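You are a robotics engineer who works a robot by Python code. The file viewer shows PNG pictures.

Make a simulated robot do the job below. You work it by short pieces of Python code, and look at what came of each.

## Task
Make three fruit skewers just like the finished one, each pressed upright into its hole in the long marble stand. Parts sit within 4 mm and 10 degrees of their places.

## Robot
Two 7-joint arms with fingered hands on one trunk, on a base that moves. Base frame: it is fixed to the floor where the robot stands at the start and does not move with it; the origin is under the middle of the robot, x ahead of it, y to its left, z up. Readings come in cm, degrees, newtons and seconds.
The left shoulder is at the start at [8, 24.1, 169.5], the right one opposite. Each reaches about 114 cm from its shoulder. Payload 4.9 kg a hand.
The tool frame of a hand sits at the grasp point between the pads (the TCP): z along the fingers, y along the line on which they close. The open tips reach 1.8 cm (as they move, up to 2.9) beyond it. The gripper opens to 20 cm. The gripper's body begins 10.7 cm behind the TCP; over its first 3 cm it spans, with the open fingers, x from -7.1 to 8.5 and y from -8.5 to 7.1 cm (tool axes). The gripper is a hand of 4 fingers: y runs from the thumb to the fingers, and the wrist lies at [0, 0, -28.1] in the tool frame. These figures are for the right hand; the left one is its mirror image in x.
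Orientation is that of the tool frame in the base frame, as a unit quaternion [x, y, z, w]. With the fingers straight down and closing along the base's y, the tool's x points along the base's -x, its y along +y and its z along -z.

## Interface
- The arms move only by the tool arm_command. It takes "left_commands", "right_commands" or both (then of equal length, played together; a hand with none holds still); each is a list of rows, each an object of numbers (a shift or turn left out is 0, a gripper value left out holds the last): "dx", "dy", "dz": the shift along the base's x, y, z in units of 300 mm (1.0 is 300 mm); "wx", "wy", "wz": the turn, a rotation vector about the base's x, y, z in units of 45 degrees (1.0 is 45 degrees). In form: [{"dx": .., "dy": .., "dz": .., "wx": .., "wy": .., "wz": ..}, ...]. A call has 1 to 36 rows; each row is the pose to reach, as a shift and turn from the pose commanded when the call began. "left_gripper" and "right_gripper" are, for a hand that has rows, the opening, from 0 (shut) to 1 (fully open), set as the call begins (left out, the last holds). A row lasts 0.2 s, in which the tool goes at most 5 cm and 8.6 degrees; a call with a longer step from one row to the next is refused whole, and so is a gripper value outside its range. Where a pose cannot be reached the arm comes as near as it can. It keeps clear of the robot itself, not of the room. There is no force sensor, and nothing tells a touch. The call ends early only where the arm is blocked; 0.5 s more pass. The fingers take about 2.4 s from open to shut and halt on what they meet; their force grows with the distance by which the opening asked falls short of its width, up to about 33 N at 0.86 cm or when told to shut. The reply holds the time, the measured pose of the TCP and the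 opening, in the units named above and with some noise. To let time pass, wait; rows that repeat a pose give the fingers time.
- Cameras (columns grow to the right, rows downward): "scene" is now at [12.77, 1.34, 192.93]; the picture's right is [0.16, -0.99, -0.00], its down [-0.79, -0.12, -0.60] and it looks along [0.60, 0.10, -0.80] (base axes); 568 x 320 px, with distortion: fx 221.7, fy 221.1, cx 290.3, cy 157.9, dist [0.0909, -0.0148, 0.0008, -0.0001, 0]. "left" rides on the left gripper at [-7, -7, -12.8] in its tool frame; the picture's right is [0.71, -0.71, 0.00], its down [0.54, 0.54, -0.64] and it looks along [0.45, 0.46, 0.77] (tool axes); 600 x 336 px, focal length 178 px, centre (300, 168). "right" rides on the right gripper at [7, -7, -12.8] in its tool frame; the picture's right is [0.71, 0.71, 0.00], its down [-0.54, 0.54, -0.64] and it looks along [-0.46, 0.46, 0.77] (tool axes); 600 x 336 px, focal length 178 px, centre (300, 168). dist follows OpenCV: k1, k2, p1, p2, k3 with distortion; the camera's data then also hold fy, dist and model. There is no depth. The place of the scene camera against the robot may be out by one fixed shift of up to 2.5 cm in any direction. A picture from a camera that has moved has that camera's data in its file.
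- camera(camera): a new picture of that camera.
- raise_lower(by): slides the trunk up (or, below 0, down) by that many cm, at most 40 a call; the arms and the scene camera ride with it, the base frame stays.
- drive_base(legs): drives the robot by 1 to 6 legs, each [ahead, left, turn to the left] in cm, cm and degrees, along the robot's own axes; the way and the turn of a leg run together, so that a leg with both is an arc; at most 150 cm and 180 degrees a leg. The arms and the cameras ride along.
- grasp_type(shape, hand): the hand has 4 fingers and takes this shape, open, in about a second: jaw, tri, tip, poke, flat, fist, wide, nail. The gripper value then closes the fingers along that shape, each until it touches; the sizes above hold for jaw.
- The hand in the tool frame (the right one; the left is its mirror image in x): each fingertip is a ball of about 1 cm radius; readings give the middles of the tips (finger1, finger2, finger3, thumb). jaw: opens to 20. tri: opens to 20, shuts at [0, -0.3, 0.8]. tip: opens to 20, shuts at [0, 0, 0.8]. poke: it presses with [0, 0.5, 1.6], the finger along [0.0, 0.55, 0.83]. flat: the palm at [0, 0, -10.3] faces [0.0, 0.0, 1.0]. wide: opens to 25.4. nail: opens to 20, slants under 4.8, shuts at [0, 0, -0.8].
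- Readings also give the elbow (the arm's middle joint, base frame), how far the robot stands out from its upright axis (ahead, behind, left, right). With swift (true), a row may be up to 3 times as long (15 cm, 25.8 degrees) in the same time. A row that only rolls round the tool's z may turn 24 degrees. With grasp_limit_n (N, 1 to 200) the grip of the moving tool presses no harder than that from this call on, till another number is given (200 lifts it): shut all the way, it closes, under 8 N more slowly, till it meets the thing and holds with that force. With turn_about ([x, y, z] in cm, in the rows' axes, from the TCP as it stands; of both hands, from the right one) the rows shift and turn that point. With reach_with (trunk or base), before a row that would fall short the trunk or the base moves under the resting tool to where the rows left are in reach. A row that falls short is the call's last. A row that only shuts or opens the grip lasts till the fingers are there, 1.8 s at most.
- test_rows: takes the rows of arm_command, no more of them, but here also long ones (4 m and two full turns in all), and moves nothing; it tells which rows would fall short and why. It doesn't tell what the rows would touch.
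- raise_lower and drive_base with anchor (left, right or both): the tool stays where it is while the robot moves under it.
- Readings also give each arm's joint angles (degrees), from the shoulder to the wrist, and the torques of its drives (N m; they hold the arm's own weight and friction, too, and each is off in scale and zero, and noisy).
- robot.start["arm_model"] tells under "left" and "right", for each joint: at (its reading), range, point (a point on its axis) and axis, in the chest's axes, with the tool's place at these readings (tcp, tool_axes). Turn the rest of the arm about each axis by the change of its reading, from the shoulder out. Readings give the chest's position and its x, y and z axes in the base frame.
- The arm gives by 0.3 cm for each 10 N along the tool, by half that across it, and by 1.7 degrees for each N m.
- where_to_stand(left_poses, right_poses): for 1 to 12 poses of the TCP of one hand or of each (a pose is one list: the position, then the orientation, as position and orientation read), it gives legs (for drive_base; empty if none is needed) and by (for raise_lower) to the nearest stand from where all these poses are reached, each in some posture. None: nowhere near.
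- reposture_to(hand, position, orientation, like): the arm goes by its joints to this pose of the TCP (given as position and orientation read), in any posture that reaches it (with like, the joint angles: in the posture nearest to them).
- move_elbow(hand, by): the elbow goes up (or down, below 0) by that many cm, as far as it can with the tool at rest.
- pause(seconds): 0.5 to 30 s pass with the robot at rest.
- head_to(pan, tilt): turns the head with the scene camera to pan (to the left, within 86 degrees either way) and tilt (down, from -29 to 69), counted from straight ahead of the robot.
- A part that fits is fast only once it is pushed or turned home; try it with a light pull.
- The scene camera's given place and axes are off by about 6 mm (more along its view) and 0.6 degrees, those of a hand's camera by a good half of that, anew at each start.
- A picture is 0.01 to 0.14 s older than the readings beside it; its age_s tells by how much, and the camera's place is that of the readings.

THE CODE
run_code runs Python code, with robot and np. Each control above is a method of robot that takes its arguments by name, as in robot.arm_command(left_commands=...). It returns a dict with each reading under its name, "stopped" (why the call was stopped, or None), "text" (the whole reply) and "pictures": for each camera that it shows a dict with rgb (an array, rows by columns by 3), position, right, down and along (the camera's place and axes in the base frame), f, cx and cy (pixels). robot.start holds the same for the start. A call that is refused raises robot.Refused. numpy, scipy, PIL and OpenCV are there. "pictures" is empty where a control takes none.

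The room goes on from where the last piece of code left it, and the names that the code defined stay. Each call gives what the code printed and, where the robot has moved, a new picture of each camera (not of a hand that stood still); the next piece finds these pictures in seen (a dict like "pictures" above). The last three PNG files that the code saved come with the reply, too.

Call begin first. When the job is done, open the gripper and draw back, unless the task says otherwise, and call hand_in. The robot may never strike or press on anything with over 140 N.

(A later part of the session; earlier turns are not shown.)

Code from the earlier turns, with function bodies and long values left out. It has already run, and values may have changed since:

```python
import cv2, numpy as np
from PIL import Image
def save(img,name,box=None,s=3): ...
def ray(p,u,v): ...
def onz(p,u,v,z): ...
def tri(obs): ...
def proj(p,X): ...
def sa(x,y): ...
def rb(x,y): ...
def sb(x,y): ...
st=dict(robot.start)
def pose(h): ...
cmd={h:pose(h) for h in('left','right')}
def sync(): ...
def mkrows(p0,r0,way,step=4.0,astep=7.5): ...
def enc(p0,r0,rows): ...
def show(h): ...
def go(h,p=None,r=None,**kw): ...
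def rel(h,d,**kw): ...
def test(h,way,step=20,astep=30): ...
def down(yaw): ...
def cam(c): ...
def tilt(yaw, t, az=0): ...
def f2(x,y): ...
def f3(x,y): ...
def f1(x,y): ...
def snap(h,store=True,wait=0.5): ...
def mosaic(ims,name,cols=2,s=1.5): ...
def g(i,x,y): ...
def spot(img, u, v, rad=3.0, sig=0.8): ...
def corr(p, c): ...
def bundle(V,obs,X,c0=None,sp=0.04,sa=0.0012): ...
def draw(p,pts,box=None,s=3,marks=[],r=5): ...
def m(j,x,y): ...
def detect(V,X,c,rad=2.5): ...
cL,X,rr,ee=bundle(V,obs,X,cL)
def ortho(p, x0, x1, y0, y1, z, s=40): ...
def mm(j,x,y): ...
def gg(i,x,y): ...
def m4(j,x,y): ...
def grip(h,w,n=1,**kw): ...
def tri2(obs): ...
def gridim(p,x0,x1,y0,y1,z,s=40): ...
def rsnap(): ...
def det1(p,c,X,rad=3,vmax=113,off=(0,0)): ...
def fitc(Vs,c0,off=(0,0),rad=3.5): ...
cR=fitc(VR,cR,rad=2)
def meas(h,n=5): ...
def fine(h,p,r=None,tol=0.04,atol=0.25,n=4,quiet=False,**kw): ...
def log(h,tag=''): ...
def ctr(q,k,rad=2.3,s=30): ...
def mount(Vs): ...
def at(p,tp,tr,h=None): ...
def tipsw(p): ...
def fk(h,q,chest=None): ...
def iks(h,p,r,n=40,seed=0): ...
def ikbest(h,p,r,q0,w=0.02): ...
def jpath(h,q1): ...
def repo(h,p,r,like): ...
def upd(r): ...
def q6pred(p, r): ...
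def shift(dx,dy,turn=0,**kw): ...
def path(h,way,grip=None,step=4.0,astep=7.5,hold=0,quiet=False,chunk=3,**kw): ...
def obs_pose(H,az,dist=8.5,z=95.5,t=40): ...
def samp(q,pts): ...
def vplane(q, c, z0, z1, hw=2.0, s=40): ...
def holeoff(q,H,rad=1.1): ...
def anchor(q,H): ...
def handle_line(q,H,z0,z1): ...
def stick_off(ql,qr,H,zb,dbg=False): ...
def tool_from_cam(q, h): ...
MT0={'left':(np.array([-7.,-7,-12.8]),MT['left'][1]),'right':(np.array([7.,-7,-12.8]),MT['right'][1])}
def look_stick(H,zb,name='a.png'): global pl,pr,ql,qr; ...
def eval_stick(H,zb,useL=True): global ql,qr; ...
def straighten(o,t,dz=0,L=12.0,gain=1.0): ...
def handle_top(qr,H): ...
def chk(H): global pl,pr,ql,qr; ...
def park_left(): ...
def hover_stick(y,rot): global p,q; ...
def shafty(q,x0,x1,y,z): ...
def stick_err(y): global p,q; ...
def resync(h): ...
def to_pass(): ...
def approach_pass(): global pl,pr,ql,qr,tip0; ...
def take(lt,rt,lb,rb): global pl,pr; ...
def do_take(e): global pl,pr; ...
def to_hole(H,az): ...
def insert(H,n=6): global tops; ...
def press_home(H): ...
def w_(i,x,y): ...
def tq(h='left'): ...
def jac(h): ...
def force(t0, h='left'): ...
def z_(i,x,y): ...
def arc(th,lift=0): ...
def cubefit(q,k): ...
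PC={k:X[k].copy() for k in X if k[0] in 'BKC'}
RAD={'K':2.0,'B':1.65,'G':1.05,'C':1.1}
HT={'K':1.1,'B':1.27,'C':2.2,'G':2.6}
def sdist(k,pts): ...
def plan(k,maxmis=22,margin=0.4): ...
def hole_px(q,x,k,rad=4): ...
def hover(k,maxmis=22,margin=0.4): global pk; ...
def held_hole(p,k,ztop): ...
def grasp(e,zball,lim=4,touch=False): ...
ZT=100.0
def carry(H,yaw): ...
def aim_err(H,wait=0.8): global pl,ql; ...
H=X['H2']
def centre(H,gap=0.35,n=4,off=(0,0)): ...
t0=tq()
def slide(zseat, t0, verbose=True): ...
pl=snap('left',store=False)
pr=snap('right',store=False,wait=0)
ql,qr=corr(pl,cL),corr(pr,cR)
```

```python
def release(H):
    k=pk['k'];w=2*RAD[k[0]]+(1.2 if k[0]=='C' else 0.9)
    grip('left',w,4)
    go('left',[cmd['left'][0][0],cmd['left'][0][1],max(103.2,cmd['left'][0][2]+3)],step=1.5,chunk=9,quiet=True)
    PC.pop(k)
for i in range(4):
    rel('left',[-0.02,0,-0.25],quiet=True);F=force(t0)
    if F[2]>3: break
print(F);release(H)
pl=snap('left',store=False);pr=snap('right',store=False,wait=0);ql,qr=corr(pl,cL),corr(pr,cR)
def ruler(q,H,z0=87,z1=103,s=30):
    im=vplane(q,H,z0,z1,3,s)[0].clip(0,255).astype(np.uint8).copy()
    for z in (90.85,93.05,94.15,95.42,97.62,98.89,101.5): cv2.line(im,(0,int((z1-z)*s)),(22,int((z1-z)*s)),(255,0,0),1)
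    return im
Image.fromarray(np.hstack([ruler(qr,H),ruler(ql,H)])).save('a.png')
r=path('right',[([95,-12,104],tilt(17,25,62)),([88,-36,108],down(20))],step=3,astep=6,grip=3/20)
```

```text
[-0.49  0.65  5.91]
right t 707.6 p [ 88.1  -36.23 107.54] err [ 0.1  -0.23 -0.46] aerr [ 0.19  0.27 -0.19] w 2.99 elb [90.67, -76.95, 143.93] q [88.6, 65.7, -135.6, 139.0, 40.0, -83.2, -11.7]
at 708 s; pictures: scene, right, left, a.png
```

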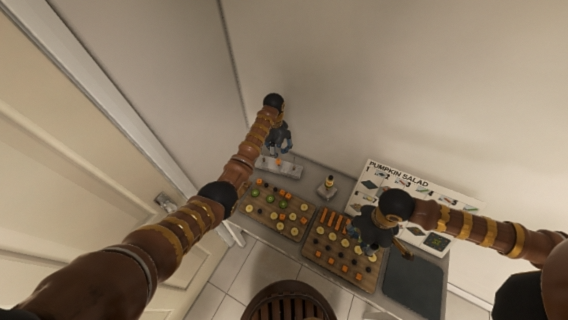

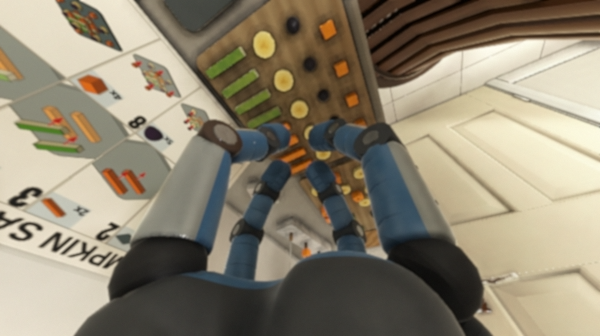

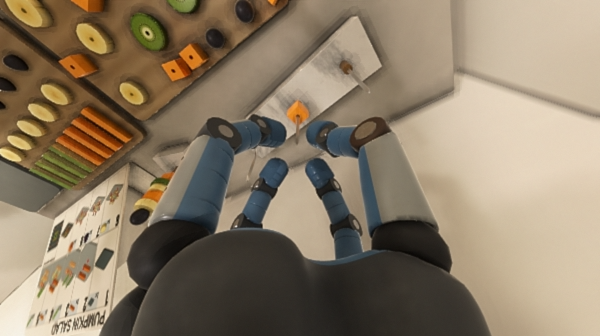

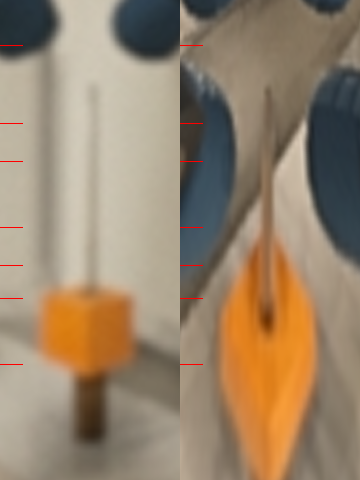

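```python
r=upd(robot.raise_lower(by=162-st['chest position'][2],anchor='left'));resync('right')
def held_yaw(p):
    hh,q=held_hole(p,'C',pk['ztop']);X['_']=np.r_[hh[:2],pk['ztop']];a,hw,im=cubefit(q,'_');X.pop('_')
    d=down(0).apply([np.cos(np.radians(a)),np.sin(np.radians(a)),0]);return (np.degrees(np.arctan2(d[1],d[0]))+45)%90-45
def carry(H,yaw):
    p=cmd['left'][0];zh=ZT+pk['zbot']+1.3
    go('left',[p[0],p[1],94.5],step=2.0,chunk=6,quiet=True)
    path('left',[([97,(p[1]+2*H[1])/3,100],down((yaw+pk['yaw'])/2)),([H[0]-5,H[1],zh],down(yaw)),([H[0],H[1],zh],down(yaw))],step=2.5,astep=6,chunk=6,quiet=True)
def leave():
    p=cmd['left'][0]
    if p[0]>101: path('left',[([100.5,p[1],p[2]-0.3],cmd['left'][1]),([96,p[1],99],cmd['left'][1])],step=3,chunk=6,quiet=True)
OFFS=[(0,0),(0,0),(0.1,0),(-0.1,0),(0,0.1),(0,-0.1)]
def enter(H):
    for off in OFFS:
        e=centre(H,off=off);t0=tq();h0=aim_err(H,0)[2];ok=True
        for i in range(4):
            rel('left',[0,0,-0.33],step=0.17,chunk=9,quiet=True);F=force(t0)
            if F[2]>2.6: ok=False;break
        a,b,hh=aim_err(H,0.5);F=force(t0);print(' try',off,'F',F,'at',0.6*a+0.4*b,'hole moved',(hh-h0)[:2])
        if ok and F[2]<2.6 and np.abs(hh-h0).max()<0.15: return t0
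        rel('left',[0,0,0.45-(0.6*a+0.4*b)[2]],step=0.4,chunk=9,quiet=True)
        hh=aim_err(H,0.5)[2]
        if np.abs(hh-h0).max()>0.15: raise RuntimeError('piece shifted in the hand')
    raise RuntimeError('no entry')
def slide(zseat,t0,fmax=4.5):
    F=force(t0);log_=[]
    while True:
        left=st['left_position'][2]-pk['zbot']-zseat
        d=0.9 if left>1.3 else (0.4 if left>0.55 else 0.2)
        lat=np.clip(F[:2]*0.03*(np.abs(F[:2])>0.8),-0.08,0.08)
        rel('left',np.r_[lat,-d],step=0.45,chunk=9,quiet=True);F=force(t0)
        log_.append(np.r_[st['left_position'][2]-pk['zbot'],F])
        if F[2]>fmax or len(log_)>24 or np.abs(F[:2]).max()>7 or log_[-1][0]<zseat-0.6: break
    L_=np.array(log_);print(' seat z %.2f (want %.2f)'%(L_[-1,0],zseat),'F',F,'max side %.1f'%np.abs(L_[:,1:3]).max())
    if abs(L_[-1,0]-zseat)>0.4: raise RuntimeError('not seated')
SEAT=[90.85,93.05,94.15,95.42,97.62,98.89]
def do_pick(k,maxmis=22,lim=4):
    leave();e=hover(k,maxmis)
    assert np.abs(e).max()<0.9
    if np.abs(e).max()>0.35:
        rel('left',e*0.8,quiet=True,hold=1);e=e*0.2
    p=grasp(e,{'C':87.3,'K':87.25,'B':87.25,'G':87.5}[k[0]],lim,touch=k[0] in 'KB')
    assert p['w']>2*RAD[k[0]]-0.6 and pk['hole'] is not None and np.abs(pk['hole'][:2]).max()<0.35
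    return p
def do_place(H,layer,p):
    yaw=-130
    if pk['k'][0]=='C':
        rel_=held_yaw(p);want=13 if layer==0 else -3;yaw=(want-rel_+190)%90-190;print(' cube turn in hand',rel_,'hand yaw',yaw)
    carry(H,yaw);t0=enter(H);slide(SEAT[layer],t0)
    p1=snap('left',store=False,wait=0);release(H);p2=snap('left',store=False,wait=0.5)
    pk['ims']+= [draw(corr(p1,cL),[],(255,115,345,195),5),draw(corr(p2,cL),[],(255,80,345,160),5)]
p=do_pick('C1');do_place(X['H1'],0,p);mosaic(pk['ims'][1:],'a.png',4,0.8)
```

```text
C1 yaw -118.0 w 3.32 clear 0.64 mis 19 seen-map [0.16 0.02] err [ 0.32 -0.12] z 91.59 91.59
F [-0.02 -0.02 -0.5 ] z0 88.22 w 1.84 1.8 tips mean [-0.05 -0.02  0.88] hole [-0.11 -0.01 -0.2 ]
 cube turn in hand 9.0 hand yaw -176.0
centred 2 [ 0.01 -0.04 -0.04] [-0.14 -0.04 -0.2 ]
 try (0, 0) F [1.86 2.56 2.  ] at [-0.11 -0.11 -0.9 ] hole moved [ 0.02 -0.03]
centred 3 [ 0.03 -0.04 -0.02] [-0.18 -0.04 -0.2 ]
 try (0, 0) F [-0.39  3.53  1.2 ] at [ 0.03 -0.2  -0.79] hole moved [0.01 0.03]
 seat z 90.92 (want 90.85) F [-1.55  0.2   4.65] max side 1.9
at 756 s; pictures: scene, right, left, a.png
```

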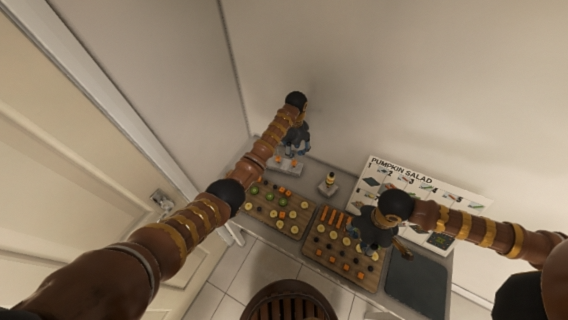

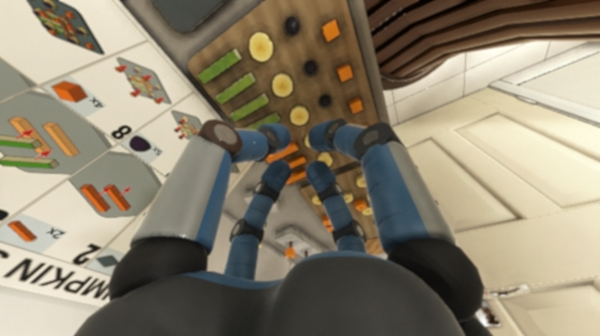

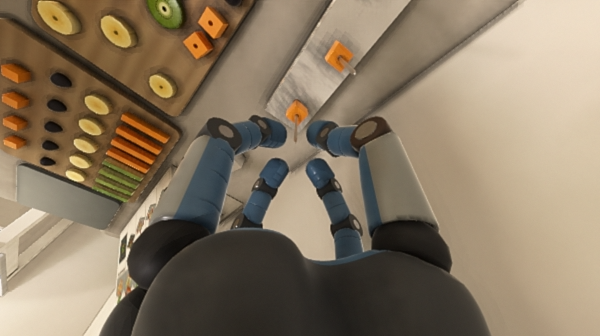

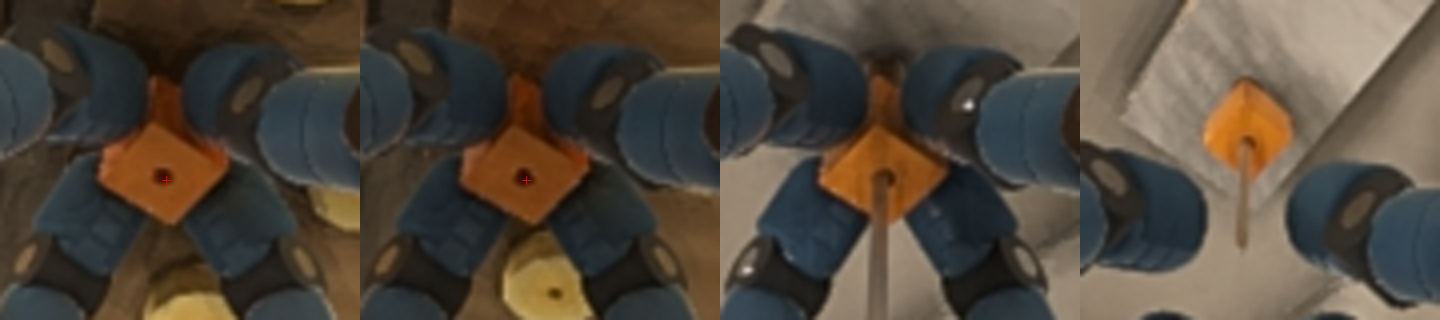

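```python
def enter(H):
    for off in OFFS:
        e=centre(H,off=off);t0=tq();h0=aim_err(H,0)[2];ok=True;F=np.zeros(3)
        for i in range(4):
            lat=np.clip(F[:2]*0.035*(np.abs(F[:2])>0.8),-0.1,0.1)
            rel('left',np.r_[lat,-0.31],step=0.17,chunk=9,quiet=True);F=force(t0)
            if F[2]>2.6+0.5*np.linalg.norm(F[:2]): ok=False;break
        a,b,hh=aim_err(H,0.5);F=force(t0);c=0.6*a+0.4*b
        moved=0 if hh is None else np.abs(hh-h0).max();print(' try',off,'F',F,'at',c,'hole moved %.2f'%moved)
        if ok and F[2]<2.6+0.3*np.linalg.norm(F[:2]) and (moved<0.15 or HT[pk['k'][0]]<1.5): return t0
        rel('left',[0,0,0.45-c[2]],step=0.4,chunk=9,quiet=True)
        hh=aim_err(H,0.5)[2]
        if np.abs(hh-h0).max()>0.15: raise RuntimeError('piece shifted in the hand')
    raise RuntimeError('no entry')
def aim_err(H,wait=0.8):
    global pl,ql
    pl=snap('left',store=False,wait=wait);ql=corr(pl,cL);tp,tr=tool_from_cam(ql,'left')
    hh,_=held_hole(pl,pk['k'],pk['ztop']) if pk['k'][0]!='G' else (pk['hole'],0)
    if hh is None: hh=pk['hole']
    b=np.r_[hh[:2],pk['zbot']]
    return tp+tr.apply(b)-[H[0],H[1],ZT],pl['tp']+pl['tr'].apply(b)-[H[0],H[1],ZT],hh
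p=do_pick('C6');do_place(X['H3'],0,p);ims=pk['ims'][1:]
p=do_pick('K2');print(p['tips'])
upd(robot.pause(seconds=3));p=snap('left',store=False);print(p['w'],held_hole(p,'K',pk['ztop'])[0])
mosaic(ims+pk['ims']+[draw(corr(p,cL),[],(255,115,345,195),5)],'a.png',4,0.8)
```

```text
C6 yaw -136.0 w 3.40 clear 0.36 mis 22 seen-map [ 0.02 -0.02] err [ 0.16 -0.04] z 91.77 91.73
F [ 0.14 -0.14  1.4 ] z0 88.14 w 2.43 2.31 tips mean [ 0.11 -0.29  0.82] hole None
Traceback (most recent call last):
  File "code111", line 23, in <module>
    p=do_pick('C6');do_place(X['H3'],0,p);ims=pk['ims'][1:]
  File "code110", line 44, in do_pick
    assert p['w']>2*RAD[k[0]]-0.6 and pk['hole'] is not None and np.abs(pk['hole'][:2]).max()<0.35
           ^^^^^^^^^^^^^^^^^^^^^^^^^^^^^^^^^^^^^^^^^^^^^^^^^^^^^^^^^^^^^^^^^^^^^^^^^^^^^^^^^^^^^^^
AssertionError
at 768 s; pictures: scene, left
```

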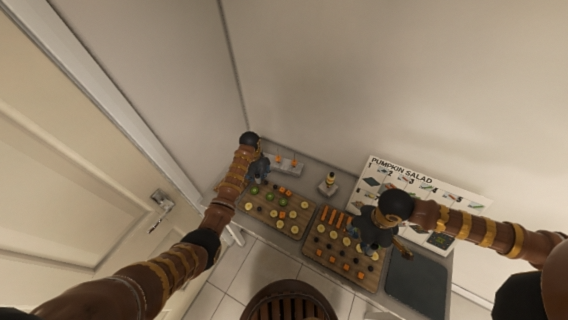

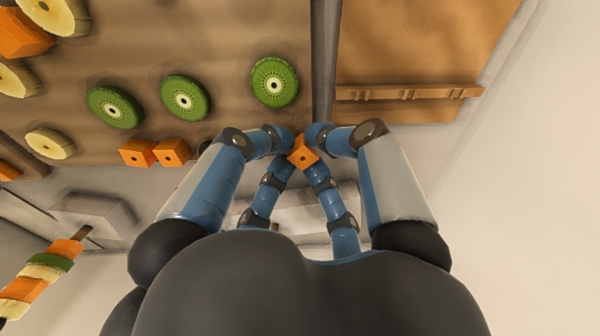

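```python
p=snap('left',store=False);print(p['tips'])
mosaic(pk['ims']+[draw(corr(p,cL),[],(255,115,345,195),5)],'a.png',4,1)
```

```text
[[-1.58 -0.01  0.81]
 [-0.03  1.32  0.84]
 [ 2.05 -0.01  0.82]
 [ 0.01 -2.46  0.83]]
at 769 s; pictures: scene, a.png
```

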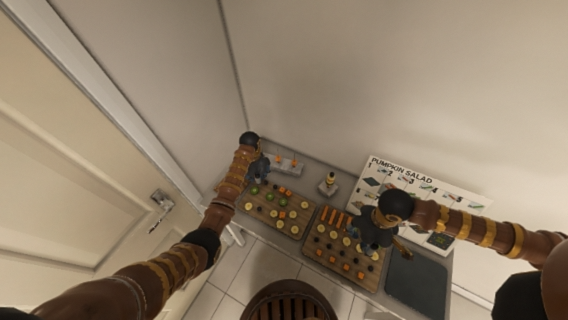

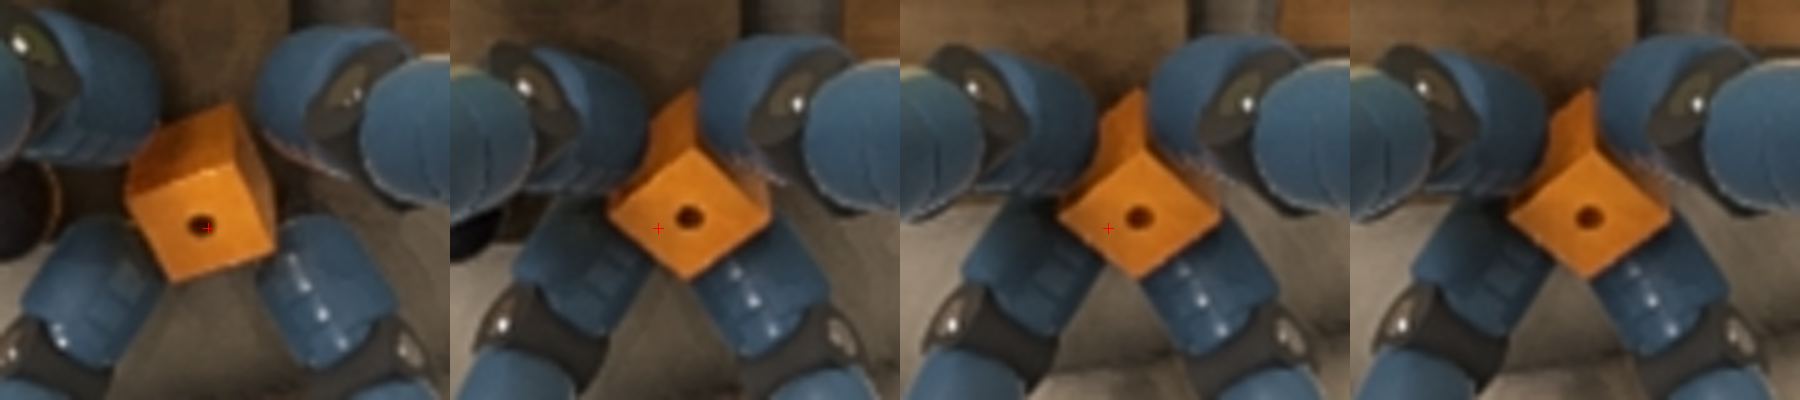

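```python
import inspect
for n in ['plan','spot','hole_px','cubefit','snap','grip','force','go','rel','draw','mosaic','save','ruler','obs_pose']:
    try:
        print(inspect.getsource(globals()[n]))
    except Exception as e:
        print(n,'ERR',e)
print(OFFS,HT,RAD)
p=snap('left',store=False)
hh,q=held_hole(p,'C',pk['ztop'])
im=draw(q|{'rgb':p['rgb']},[[0,0,pk['ztop']]],(245,105,355,205),8)
print(type(im))
```

```text
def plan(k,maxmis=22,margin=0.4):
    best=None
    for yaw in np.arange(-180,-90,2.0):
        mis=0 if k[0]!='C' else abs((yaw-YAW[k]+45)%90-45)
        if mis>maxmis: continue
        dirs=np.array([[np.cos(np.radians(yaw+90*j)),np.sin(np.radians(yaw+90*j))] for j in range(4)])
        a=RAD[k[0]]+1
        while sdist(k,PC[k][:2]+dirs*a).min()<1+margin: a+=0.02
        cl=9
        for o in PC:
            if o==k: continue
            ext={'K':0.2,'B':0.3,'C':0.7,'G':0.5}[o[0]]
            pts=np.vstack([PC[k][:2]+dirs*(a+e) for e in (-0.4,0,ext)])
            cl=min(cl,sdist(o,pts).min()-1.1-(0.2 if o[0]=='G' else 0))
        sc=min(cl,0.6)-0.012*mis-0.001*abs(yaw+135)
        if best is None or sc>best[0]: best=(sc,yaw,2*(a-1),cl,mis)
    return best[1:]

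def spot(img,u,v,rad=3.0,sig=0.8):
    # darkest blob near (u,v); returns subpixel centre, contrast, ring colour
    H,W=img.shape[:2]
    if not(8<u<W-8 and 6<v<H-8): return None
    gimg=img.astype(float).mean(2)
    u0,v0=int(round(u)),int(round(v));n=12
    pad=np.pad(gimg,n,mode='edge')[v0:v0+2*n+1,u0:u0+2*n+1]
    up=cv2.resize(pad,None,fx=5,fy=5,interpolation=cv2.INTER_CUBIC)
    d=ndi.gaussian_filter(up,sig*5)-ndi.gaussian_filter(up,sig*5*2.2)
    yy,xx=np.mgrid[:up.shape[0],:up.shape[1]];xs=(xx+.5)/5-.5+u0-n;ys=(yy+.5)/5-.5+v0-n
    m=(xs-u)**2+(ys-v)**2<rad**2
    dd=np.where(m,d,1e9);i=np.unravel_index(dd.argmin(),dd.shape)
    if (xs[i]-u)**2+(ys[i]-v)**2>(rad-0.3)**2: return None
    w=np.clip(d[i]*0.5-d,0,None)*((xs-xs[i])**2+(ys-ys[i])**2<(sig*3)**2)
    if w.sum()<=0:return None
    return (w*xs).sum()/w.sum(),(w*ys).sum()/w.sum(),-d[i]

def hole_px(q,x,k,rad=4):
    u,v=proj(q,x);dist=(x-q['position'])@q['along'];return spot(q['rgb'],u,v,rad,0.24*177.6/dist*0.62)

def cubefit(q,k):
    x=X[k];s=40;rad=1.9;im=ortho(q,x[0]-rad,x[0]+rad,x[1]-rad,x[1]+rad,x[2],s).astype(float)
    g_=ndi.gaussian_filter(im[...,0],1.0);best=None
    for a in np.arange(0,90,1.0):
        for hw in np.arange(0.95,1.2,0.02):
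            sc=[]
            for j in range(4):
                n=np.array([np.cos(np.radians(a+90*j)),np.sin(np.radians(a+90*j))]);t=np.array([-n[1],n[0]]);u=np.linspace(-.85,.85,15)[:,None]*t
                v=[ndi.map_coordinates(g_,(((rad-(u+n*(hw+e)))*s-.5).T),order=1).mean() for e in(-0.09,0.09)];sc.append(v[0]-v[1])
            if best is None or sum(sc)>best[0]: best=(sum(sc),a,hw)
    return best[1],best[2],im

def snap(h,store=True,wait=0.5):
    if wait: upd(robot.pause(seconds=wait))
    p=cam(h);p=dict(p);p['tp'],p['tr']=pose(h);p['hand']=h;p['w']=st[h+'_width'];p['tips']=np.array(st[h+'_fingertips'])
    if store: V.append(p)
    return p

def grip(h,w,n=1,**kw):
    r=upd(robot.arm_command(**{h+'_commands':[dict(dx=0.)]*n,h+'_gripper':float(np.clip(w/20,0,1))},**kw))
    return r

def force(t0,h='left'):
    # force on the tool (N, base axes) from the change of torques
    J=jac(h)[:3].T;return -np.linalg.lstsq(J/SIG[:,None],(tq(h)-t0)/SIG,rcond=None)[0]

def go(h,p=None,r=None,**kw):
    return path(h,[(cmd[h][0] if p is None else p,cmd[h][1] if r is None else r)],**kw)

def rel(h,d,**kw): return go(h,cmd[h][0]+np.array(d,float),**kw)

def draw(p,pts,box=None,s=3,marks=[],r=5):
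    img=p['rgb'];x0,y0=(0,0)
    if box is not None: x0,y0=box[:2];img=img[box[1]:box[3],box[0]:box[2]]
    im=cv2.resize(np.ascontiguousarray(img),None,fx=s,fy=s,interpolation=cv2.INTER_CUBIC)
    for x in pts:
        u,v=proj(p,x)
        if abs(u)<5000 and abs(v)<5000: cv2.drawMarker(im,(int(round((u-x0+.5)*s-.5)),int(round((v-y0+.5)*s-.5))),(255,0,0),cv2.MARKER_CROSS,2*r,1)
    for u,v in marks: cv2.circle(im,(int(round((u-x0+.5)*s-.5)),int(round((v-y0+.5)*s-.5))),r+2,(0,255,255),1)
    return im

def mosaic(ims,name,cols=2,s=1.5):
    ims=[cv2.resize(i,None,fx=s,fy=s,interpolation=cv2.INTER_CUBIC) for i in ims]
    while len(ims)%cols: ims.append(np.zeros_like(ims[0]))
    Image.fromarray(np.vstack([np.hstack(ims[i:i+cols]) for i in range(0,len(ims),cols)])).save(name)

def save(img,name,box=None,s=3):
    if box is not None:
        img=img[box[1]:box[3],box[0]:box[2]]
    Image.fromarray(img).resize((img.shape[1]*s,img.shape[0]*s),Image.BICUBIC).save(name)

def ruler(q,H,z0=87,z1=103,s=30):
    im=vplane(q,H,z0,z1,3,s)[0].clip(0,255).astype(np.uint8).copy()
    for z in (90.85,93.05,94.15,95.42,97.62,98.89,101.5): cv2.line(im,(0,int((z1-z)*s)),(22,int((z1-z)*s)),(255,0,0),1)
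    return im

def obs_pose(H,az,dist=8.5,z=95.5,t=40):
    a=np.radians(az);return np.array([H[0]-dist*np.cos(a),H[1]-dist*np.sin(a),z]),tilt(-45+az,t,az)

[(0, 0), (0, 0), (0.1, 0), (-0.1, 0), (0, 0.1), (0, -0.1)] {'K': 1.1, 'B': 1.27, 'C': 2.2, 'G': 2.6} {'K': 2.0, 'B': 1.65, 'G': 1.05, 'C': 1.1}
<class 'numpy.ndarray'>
at 769 s; pictures: scene
```

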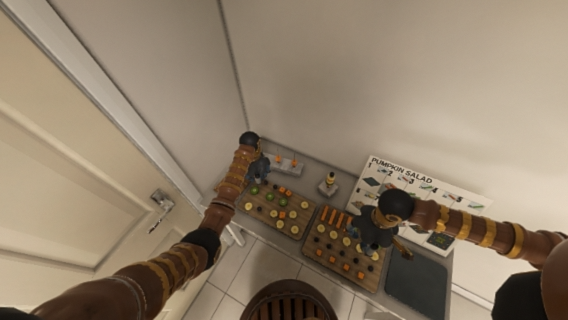

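```python
def toolcam(p):
    q=dict(p);q['position']=MT0['left'][0].copy();M=MT0['left'][1].as_matrix();q['right'],q['down'],q['along']=M.T;return corr(q,cL)
def held_hole(p,k,ztop,c=None,rad=4):
    q=toolcam(p)
    if c is None:
        c=pk.get('hole')
        if c is None: c=-p['tips'].mean(0)*0; rad=9
    u,v=proj(q,[c[0],c[1],ztop]);s=spot(p['rgb'],u,v,rad,1.5)
    return (None if s is None else onz(q,s[0],s[1],ztop)),q
hh,q=held_hole(p,'C',pk['ztop']);print(hh,p['tips'])
Image.fromarray(draw(q,[[0,0,pk['ztop']],hh],(245,105,355,205),8)).save('a.png')
```

```text
[ 0.23 -0.58 -0.28] [[-1.58 -0.01  0.81]
 [-0.03  1.32  0.84]
 [ 2.05 -0.01  0.82]
 [ 0.01 -2.46  0.83]]
at 769 s; pictures: a.png
```

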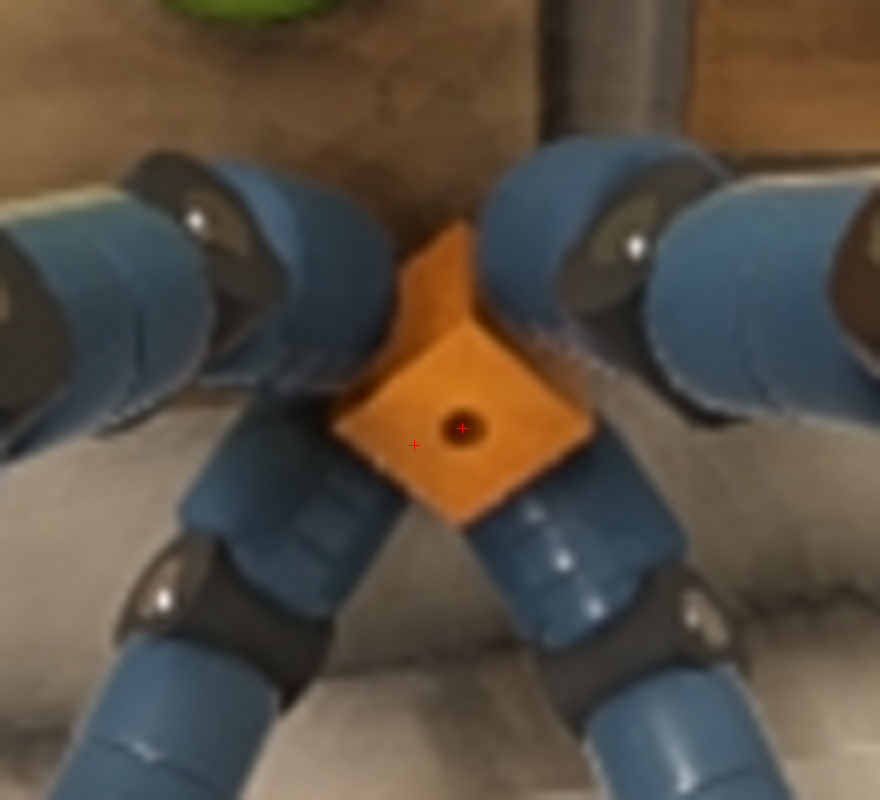

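```python
pk['hole']=hh
def release(H):
    k=pk['k'];w=2*(RAD[k[0]]+max(0,np.abs(pk['hole'][:2]).max()-0.1))+(1.2 if k[0]=='C' else 0.9)
    grip('left',w,4)
    go('left',[cmd['left'][0][0],cmd['left'][0][1],max(103.2,cmd['left'][0][2]+3)],step=1.5,chunk=9,quiet=True)
    PC.pop(k)
p=snap('left',store=False)
do_place(X['H3'],0,p)
mosaic(pk['ims'],'a.png',cols=3,s=1)
print(st['left_elbow'] if 'left_elbow' in st else [k for k in st])
```

```text
cube turn in hand -1.0 hand yaw -166.0
centred 3 [ 0.06  0.09 -0.13] [ 0.2  -0.5  -0.28]
 try (0, 0) F [-1.62  0.45  0.09] at [ 0.09  0.01 -0.67] hole moved 0.01
 seat z 90.75 (want 90.85) F [-1.22  0.11  5.94] max side 1.5
[65.66, 8.68, 129.76]
at 794 s; pictures: scene, left, a.png
```

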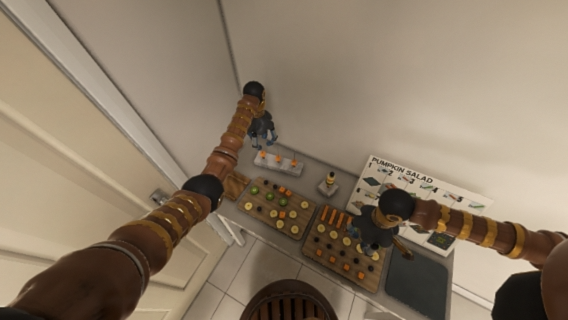

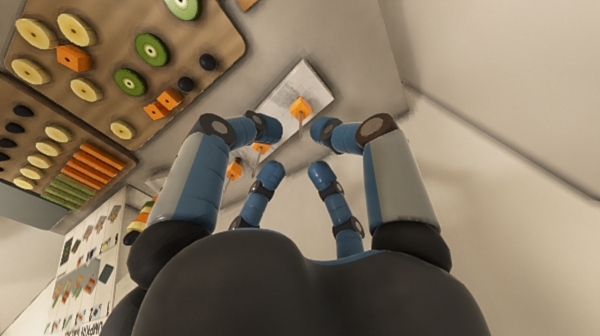

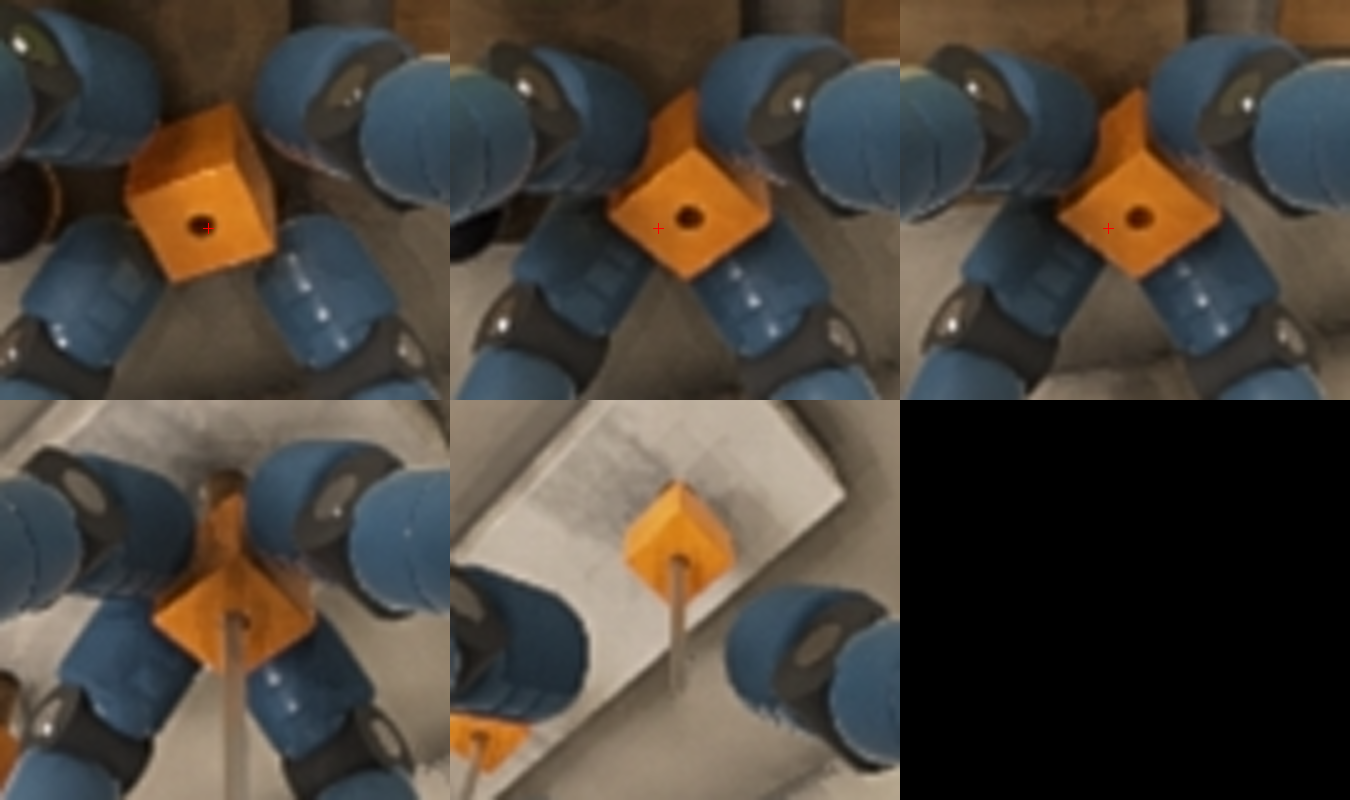

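```python
for k in PC: print(k,np.round(plan(k),2))
def do_pick(k,maxmis=22,lim=4):
    leave();e=hover(k,maxmis)
    assert np.abs(e).max()<0.9
    if np.abs(e).max()>0.35:
        rel('left',e*0.8,quiet=True,hold=1);e=e*0.2
    p=grasp(e,{'C':87.3,'K':87.25,'B':87.25,'G':87.5}[k[0]],lim,touch=k[0] in 'KB')
    assert p['w']>2*RAD[k[0]]-0.9 and pk['hole'] is not None and np.abs(pk['hole'][:2]).max()<0.7
    return p
try:
    p=do_pick('K3')
finally:
    mosaic(pk['ims'],'a.png',cols=3,s=1)
print(p['tips'])
```

```text
B1 [-136.      4.14    0.75    0.  ]
B2 [-130.      4.14   -0.39    0.  ]
B3 [-106.      4.1    -0.37    0.  ]
B4 [-102.      4.14    0.72    0.  ]
B5 [-136.      4.14    1.68    0.  ]
B6 [-132.      4.14    0.71    0.  ]
C2 [-136.      3.4    -1.08   22.  ]
C4 [-122.      3.36   -0.73   21.  ]
C5 [-156.      3.36   -0.92   21.  ]
K1 [-126.      4.84    0.09    0.  ]
K2 [-140.      4.84    0.65    0.  ]
K3 [-136.      4.84    1.19    0.  ]
G1 [-132.      2.94    0.2     0.  ]
G2 [-136.      2.94    1.21    0.  ]
G3 [-132.      2.94    0.62    0.  ]
K3 yaw -136.0 w 4.84 clear 1.19 mis 0 seen-map [-0.   -0.06] err [ 0.16 -0.3 ] z 91.67 91.68
F [ 0.03 -0.55  2.99] z0 88.14 w 3.7 3.7 tips mean [-0.04  0.01  0.76] hole [-0.1   0.01  0.82]
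[[-2.86  0.03  0.77]
 [ 0.02  2.65  0.69]
 [ 2.66  0.03  0.82]
 [ 0.02 -2.67  0.75]]
at 806 s; pictures: scene, left, a.png
```

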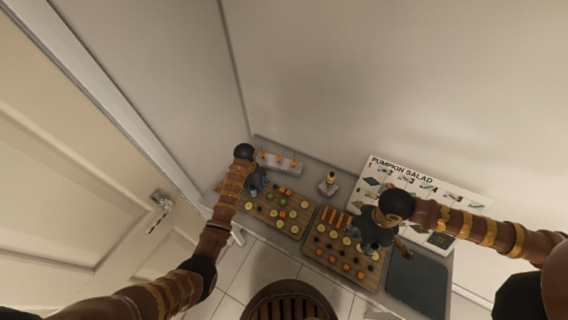

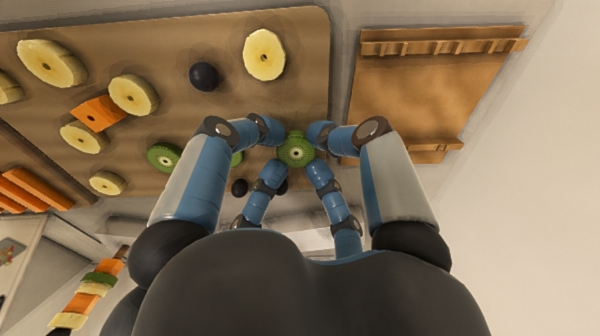

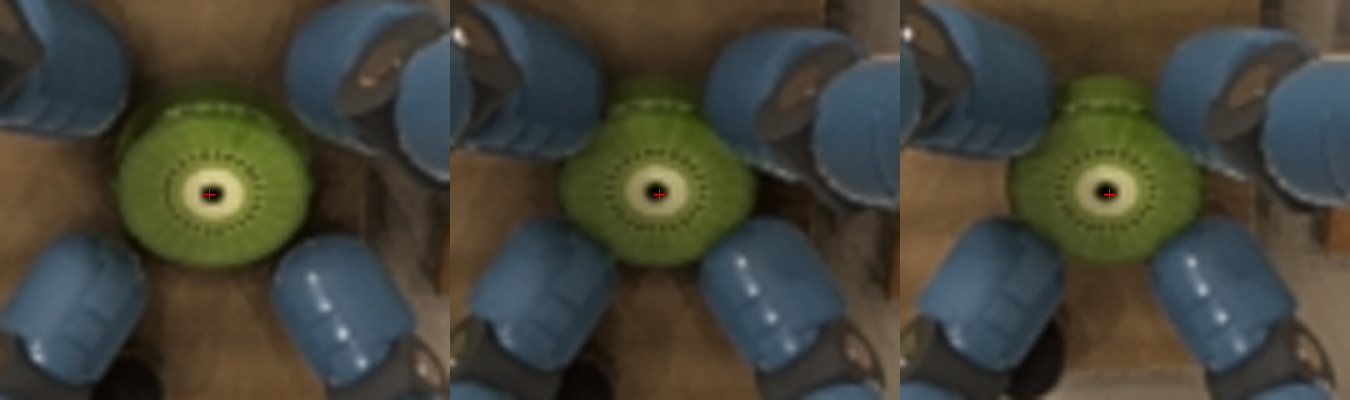

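```python
try:
    do_place(X['H3'],1,p)
finally:
    mosaic(pk['ims'],'a.png',cols=3,s=1)
print(st['left_elbow'])
```

```text
centred 2 [0.05 0.07 0.03] [-0.07 -0.06  0.82]
 try (0, 0) F [-0.51  0.21  0.2 ] at [ 0.1   0.01 -0.88] hole moved 0.02
 seat z 92.83 (want 93.05) F [-1.11  0.23  7.33] max side 1.6
[66.15, 8.04, 129.79]
at 828 s; pictures: scene, left, a.png
```

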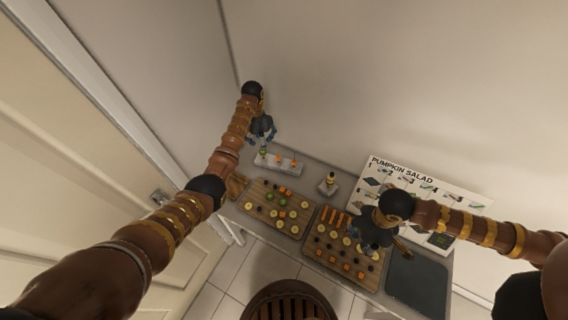

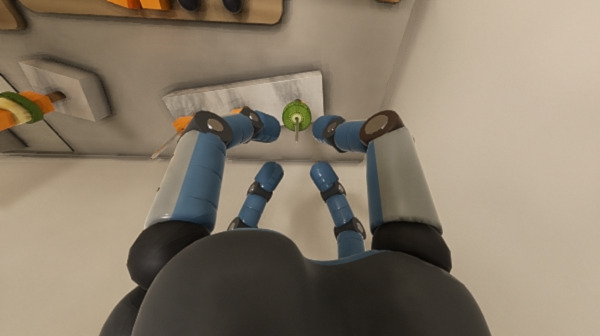

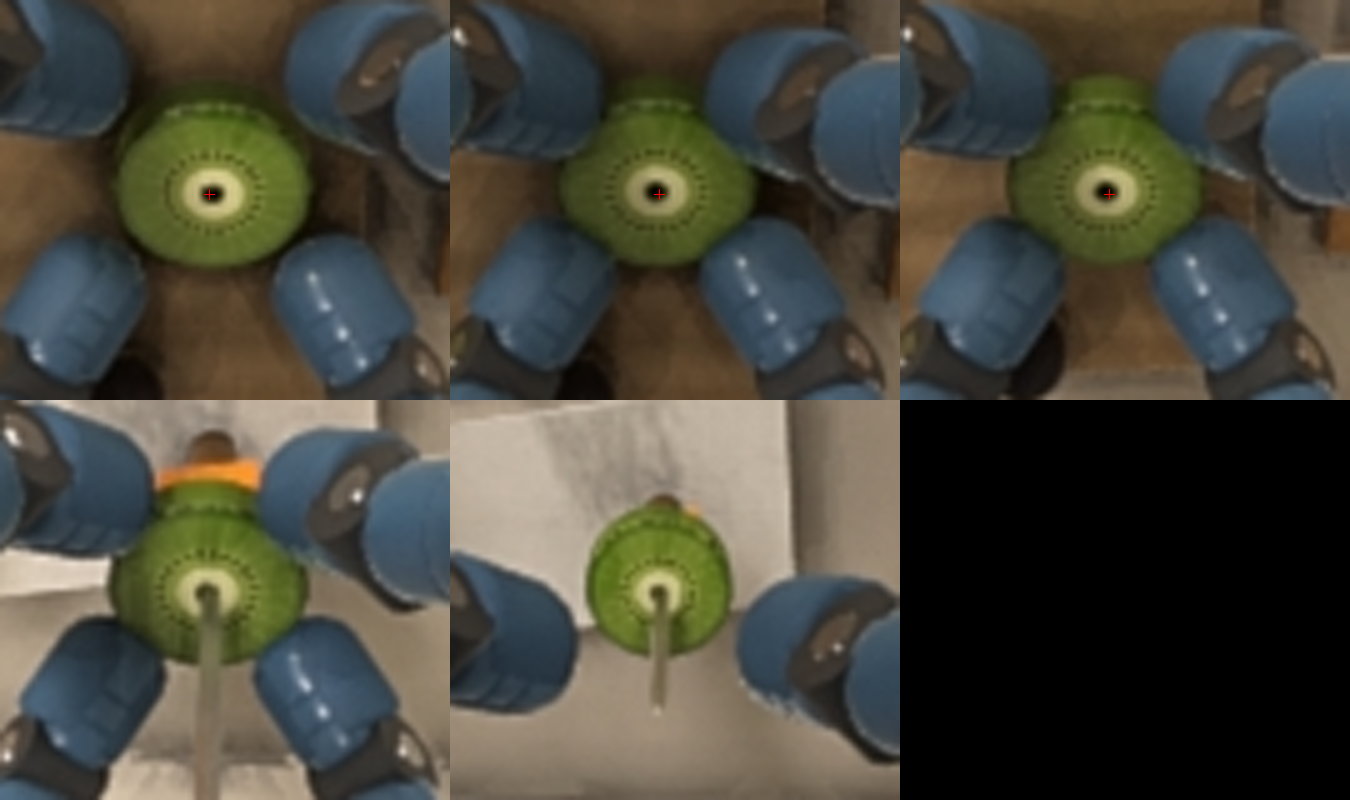

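```python
def job(k,H,layer,**kw):
    try:
        p=do_pick(k,**kw);do_place(X[H],layer,p)
    finally:
        if 'ims' in pk: mosaic(pk['ims'],f'j_{k}.png',cols=5,s=0.6)
job('K2','H2',1)
```

```text
K2 yaw -140.0 w 4.84 clear 0.65 mis 0 seen-map [ 0.09 -0.03] err [ 0.07 -0.18] z 91.5 91.54
F [-0.91  1.36  4.07] z0 88.18 w 3.62 3.57 tips mean [0.   0.05 0.79] hole [-0.05  0.1   0.86]
centred 2 [-0.07  0.03 -0.01] [-0.1   0.06  0.86]
 try (0, 0) F [ 0.12 -0.44  0.32] at [ 0.11  0.25 -0.79] hole moved 0.06
 seat z 92.94 (want 93.05) F [-0.41 -0.34  7.51] max side 1.3
at 864 s; pictures: scene, left, j_K2.png
```

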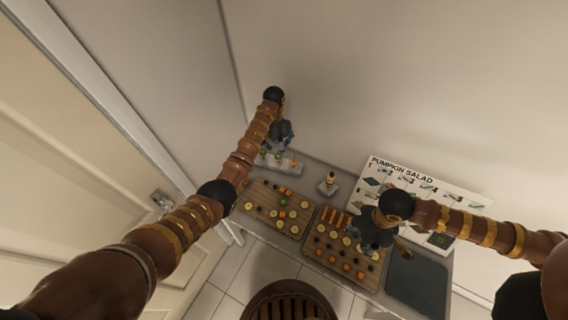

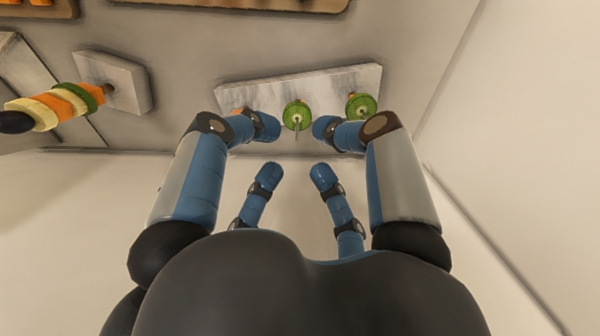

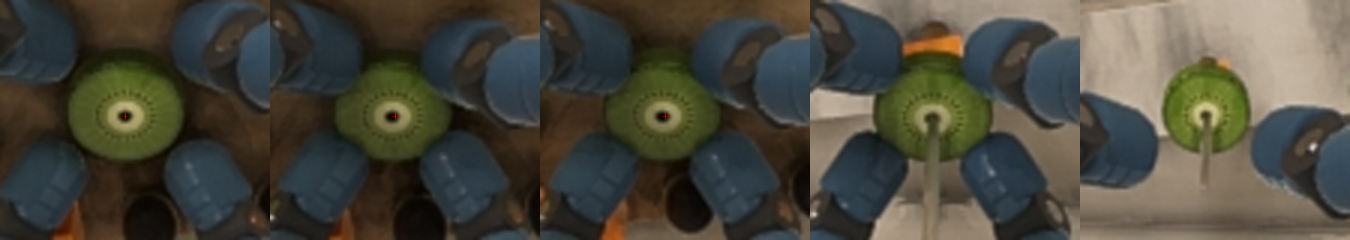

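```python
print(np.round(plan('K1'),2))
job('K1','H1',1)
for k in PC: print(k,np.round(plan(k),2))
```

```text
[-126.      4.84    0.09    0.  ]
K1 yaw -126.0 w 4.84 clear 0.09 mis 0 seen-map [ 0.05 -0.01] err [ 0.27 -0.1 ] z 91.85 91.77
F [-0.82 -0.35  4.77] z0 88.09 w 3.56 3.58 tips mean [ 0.01 -0.01  0.81] hole [-0.06  0.02  0.77]
centred 1 [ 0.05 -0.02  0.03] [-0.09 -0.03  0.77]
 try (0, 0) F [-0.34  0.91  0.59] at [-0.02 -0.02 -0.87] hole moved 0.06
 seat z 93.10 (want 93.05) F [-1.06 -0.06  4.95] max side 1.5
B1 [-136.      4.14    0.75    0.  ]
B2 [-130.      4.14   -0.39    0.  ]
B3 [-106.      4.1    -0.37    0.  ]
B4 [-102.      4.14    0.72    0.  ]
B5 [-136.      4.14    1.68    0.  ]
B6 [-132.      4.14    0.71    0.  ]
C2 [-136.      3.4    -1.08   22.  ]
C4 [-122.      3.36   -0.73   21.  ]
C5 [-156.      3.36   -0.92   21.  ]
G1 [-132.      2.94    0.2     0.  ]
G2 [-136.      2.94    1.21    0.  ]
G3 [-132.      2.94    0.62    0.  ]
at 899 s; pictures: scene, left, j_K1.png
```

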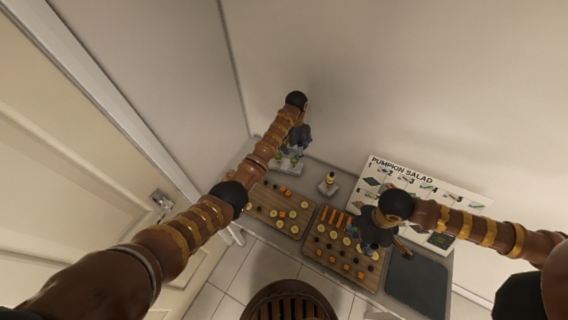

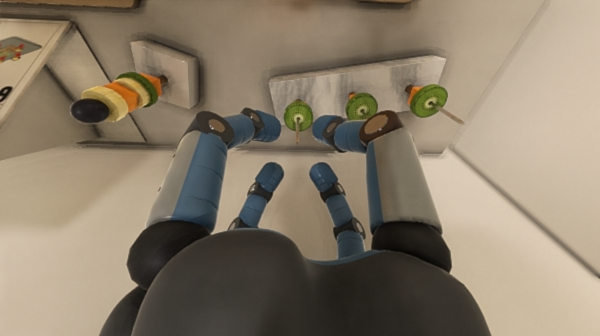

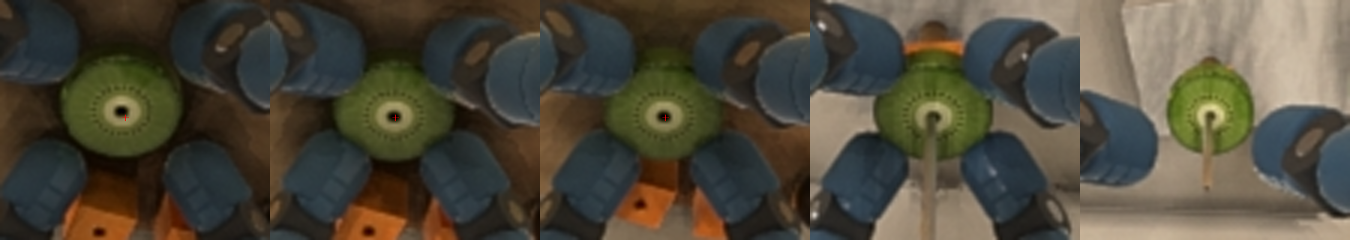

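```python
job('B4','H3',2)
```

```text
B4 yaw -102.0 w 4.14 clear 0.72 mis 0 seen-map [ 0.13 -0.  ] err [ 0.29 -0.17] z 91.79 91.83
F [-1.96  0.08  8.22] z0 88.11 w 2.91 2.94 tips mean [-0.06  0.06  0.79] hole [-0.05  0.02  0.62]
centred 2 [0.07 0.05 0.03] [-0.15  0.12  0.62]
 try (0, 0) F [ 0.45 -0.22 -0.05] at [-0.12  0.13 -0.94] hole moved 0.09
 seat z 94.24 (want 94.15) F [-0.65 -0.27  5.94] max side 0.9
at 933 s; pictures: scene, left, j_B4.png
```

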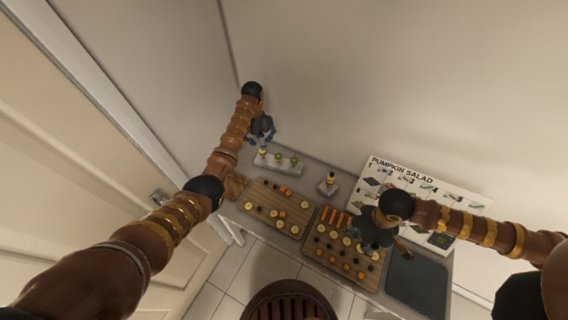

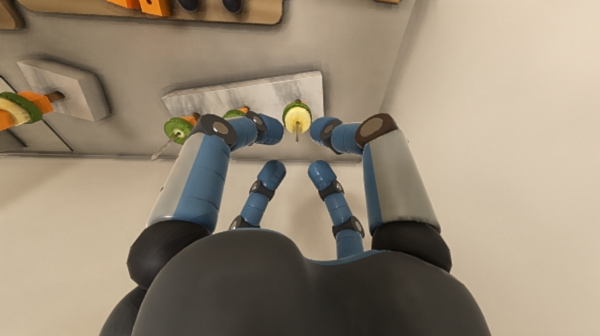

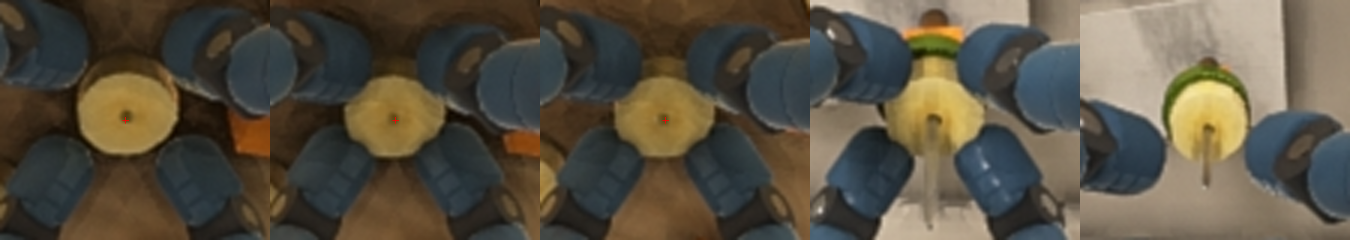

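```python
def look(k,yaw,w,z=91.8):
    global pk
    x=PC[k]
    if cmd['left'][0][2]<92.5: rel('left',[0,0,93-cmd['left'][0][2]],quiet=True)
    if np.linalg.norm(cmd['left'][0][:2]-x[:2])>3: go('left',[x[0],x[1],96],down(yaw),grip=w/20,chunk=6,quiet=True)
    go('left',[x[0],x[1],z],down(yaw),grip=w/20,step=2,chunk=6,quiet=True)
    p=snap('left',store=False,wait=1.0);q=corr(p,cL);tp,tr=tool_from_cam(q,'left')
    s=hole_px(q,x,k,rad=7);c=onz(q,s[0],s[1],x[2])
    zt=tr.apply([0,0,1]);aim=tp+zt*(87.3-tp[2])/zt[2];e=(c-aim)*[1,1,0]
    pk=dict(k=k,yaw=yaw,w=w,q0=q,c=c,dz=(tp[2]+p['tp'][2])/2-cmd['left'][0][2])
    print(k,'seen',c,'err',e)
    return e
leave();e=look('B2',-117.5,3.7)
go('left',np.r_[cmd['left'][0][:2]+e[:2]*0.85,90.0-pk['dz']],step=1,chunk=9,quiet=True);upd(robot.pause(seconds=0.5));t0=tq()
p0=snap('left',store=False,wait=0)
go('left',np.r_[cmd['left'][0][:2],88.9-pk['dz']],step=0.35,chunk=9,quiet=True);print(force(t0),st['left_position'])
p1=snap('left',store=False)
mosaic([draw(corr(p,cL),[PC['B2']],(225,95,375,215),4) for p in (p0,p1)],'a.png',cols=2,s=1)
```

```text
B2 seen [80.91 -5.06 87.51] err [ 0.26 -0.33  0.  ]
[-0.17  0.05 -0.39] [80.97, -4.96, 88.83]
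at 942 s; pictures: scene, left, a.png
```

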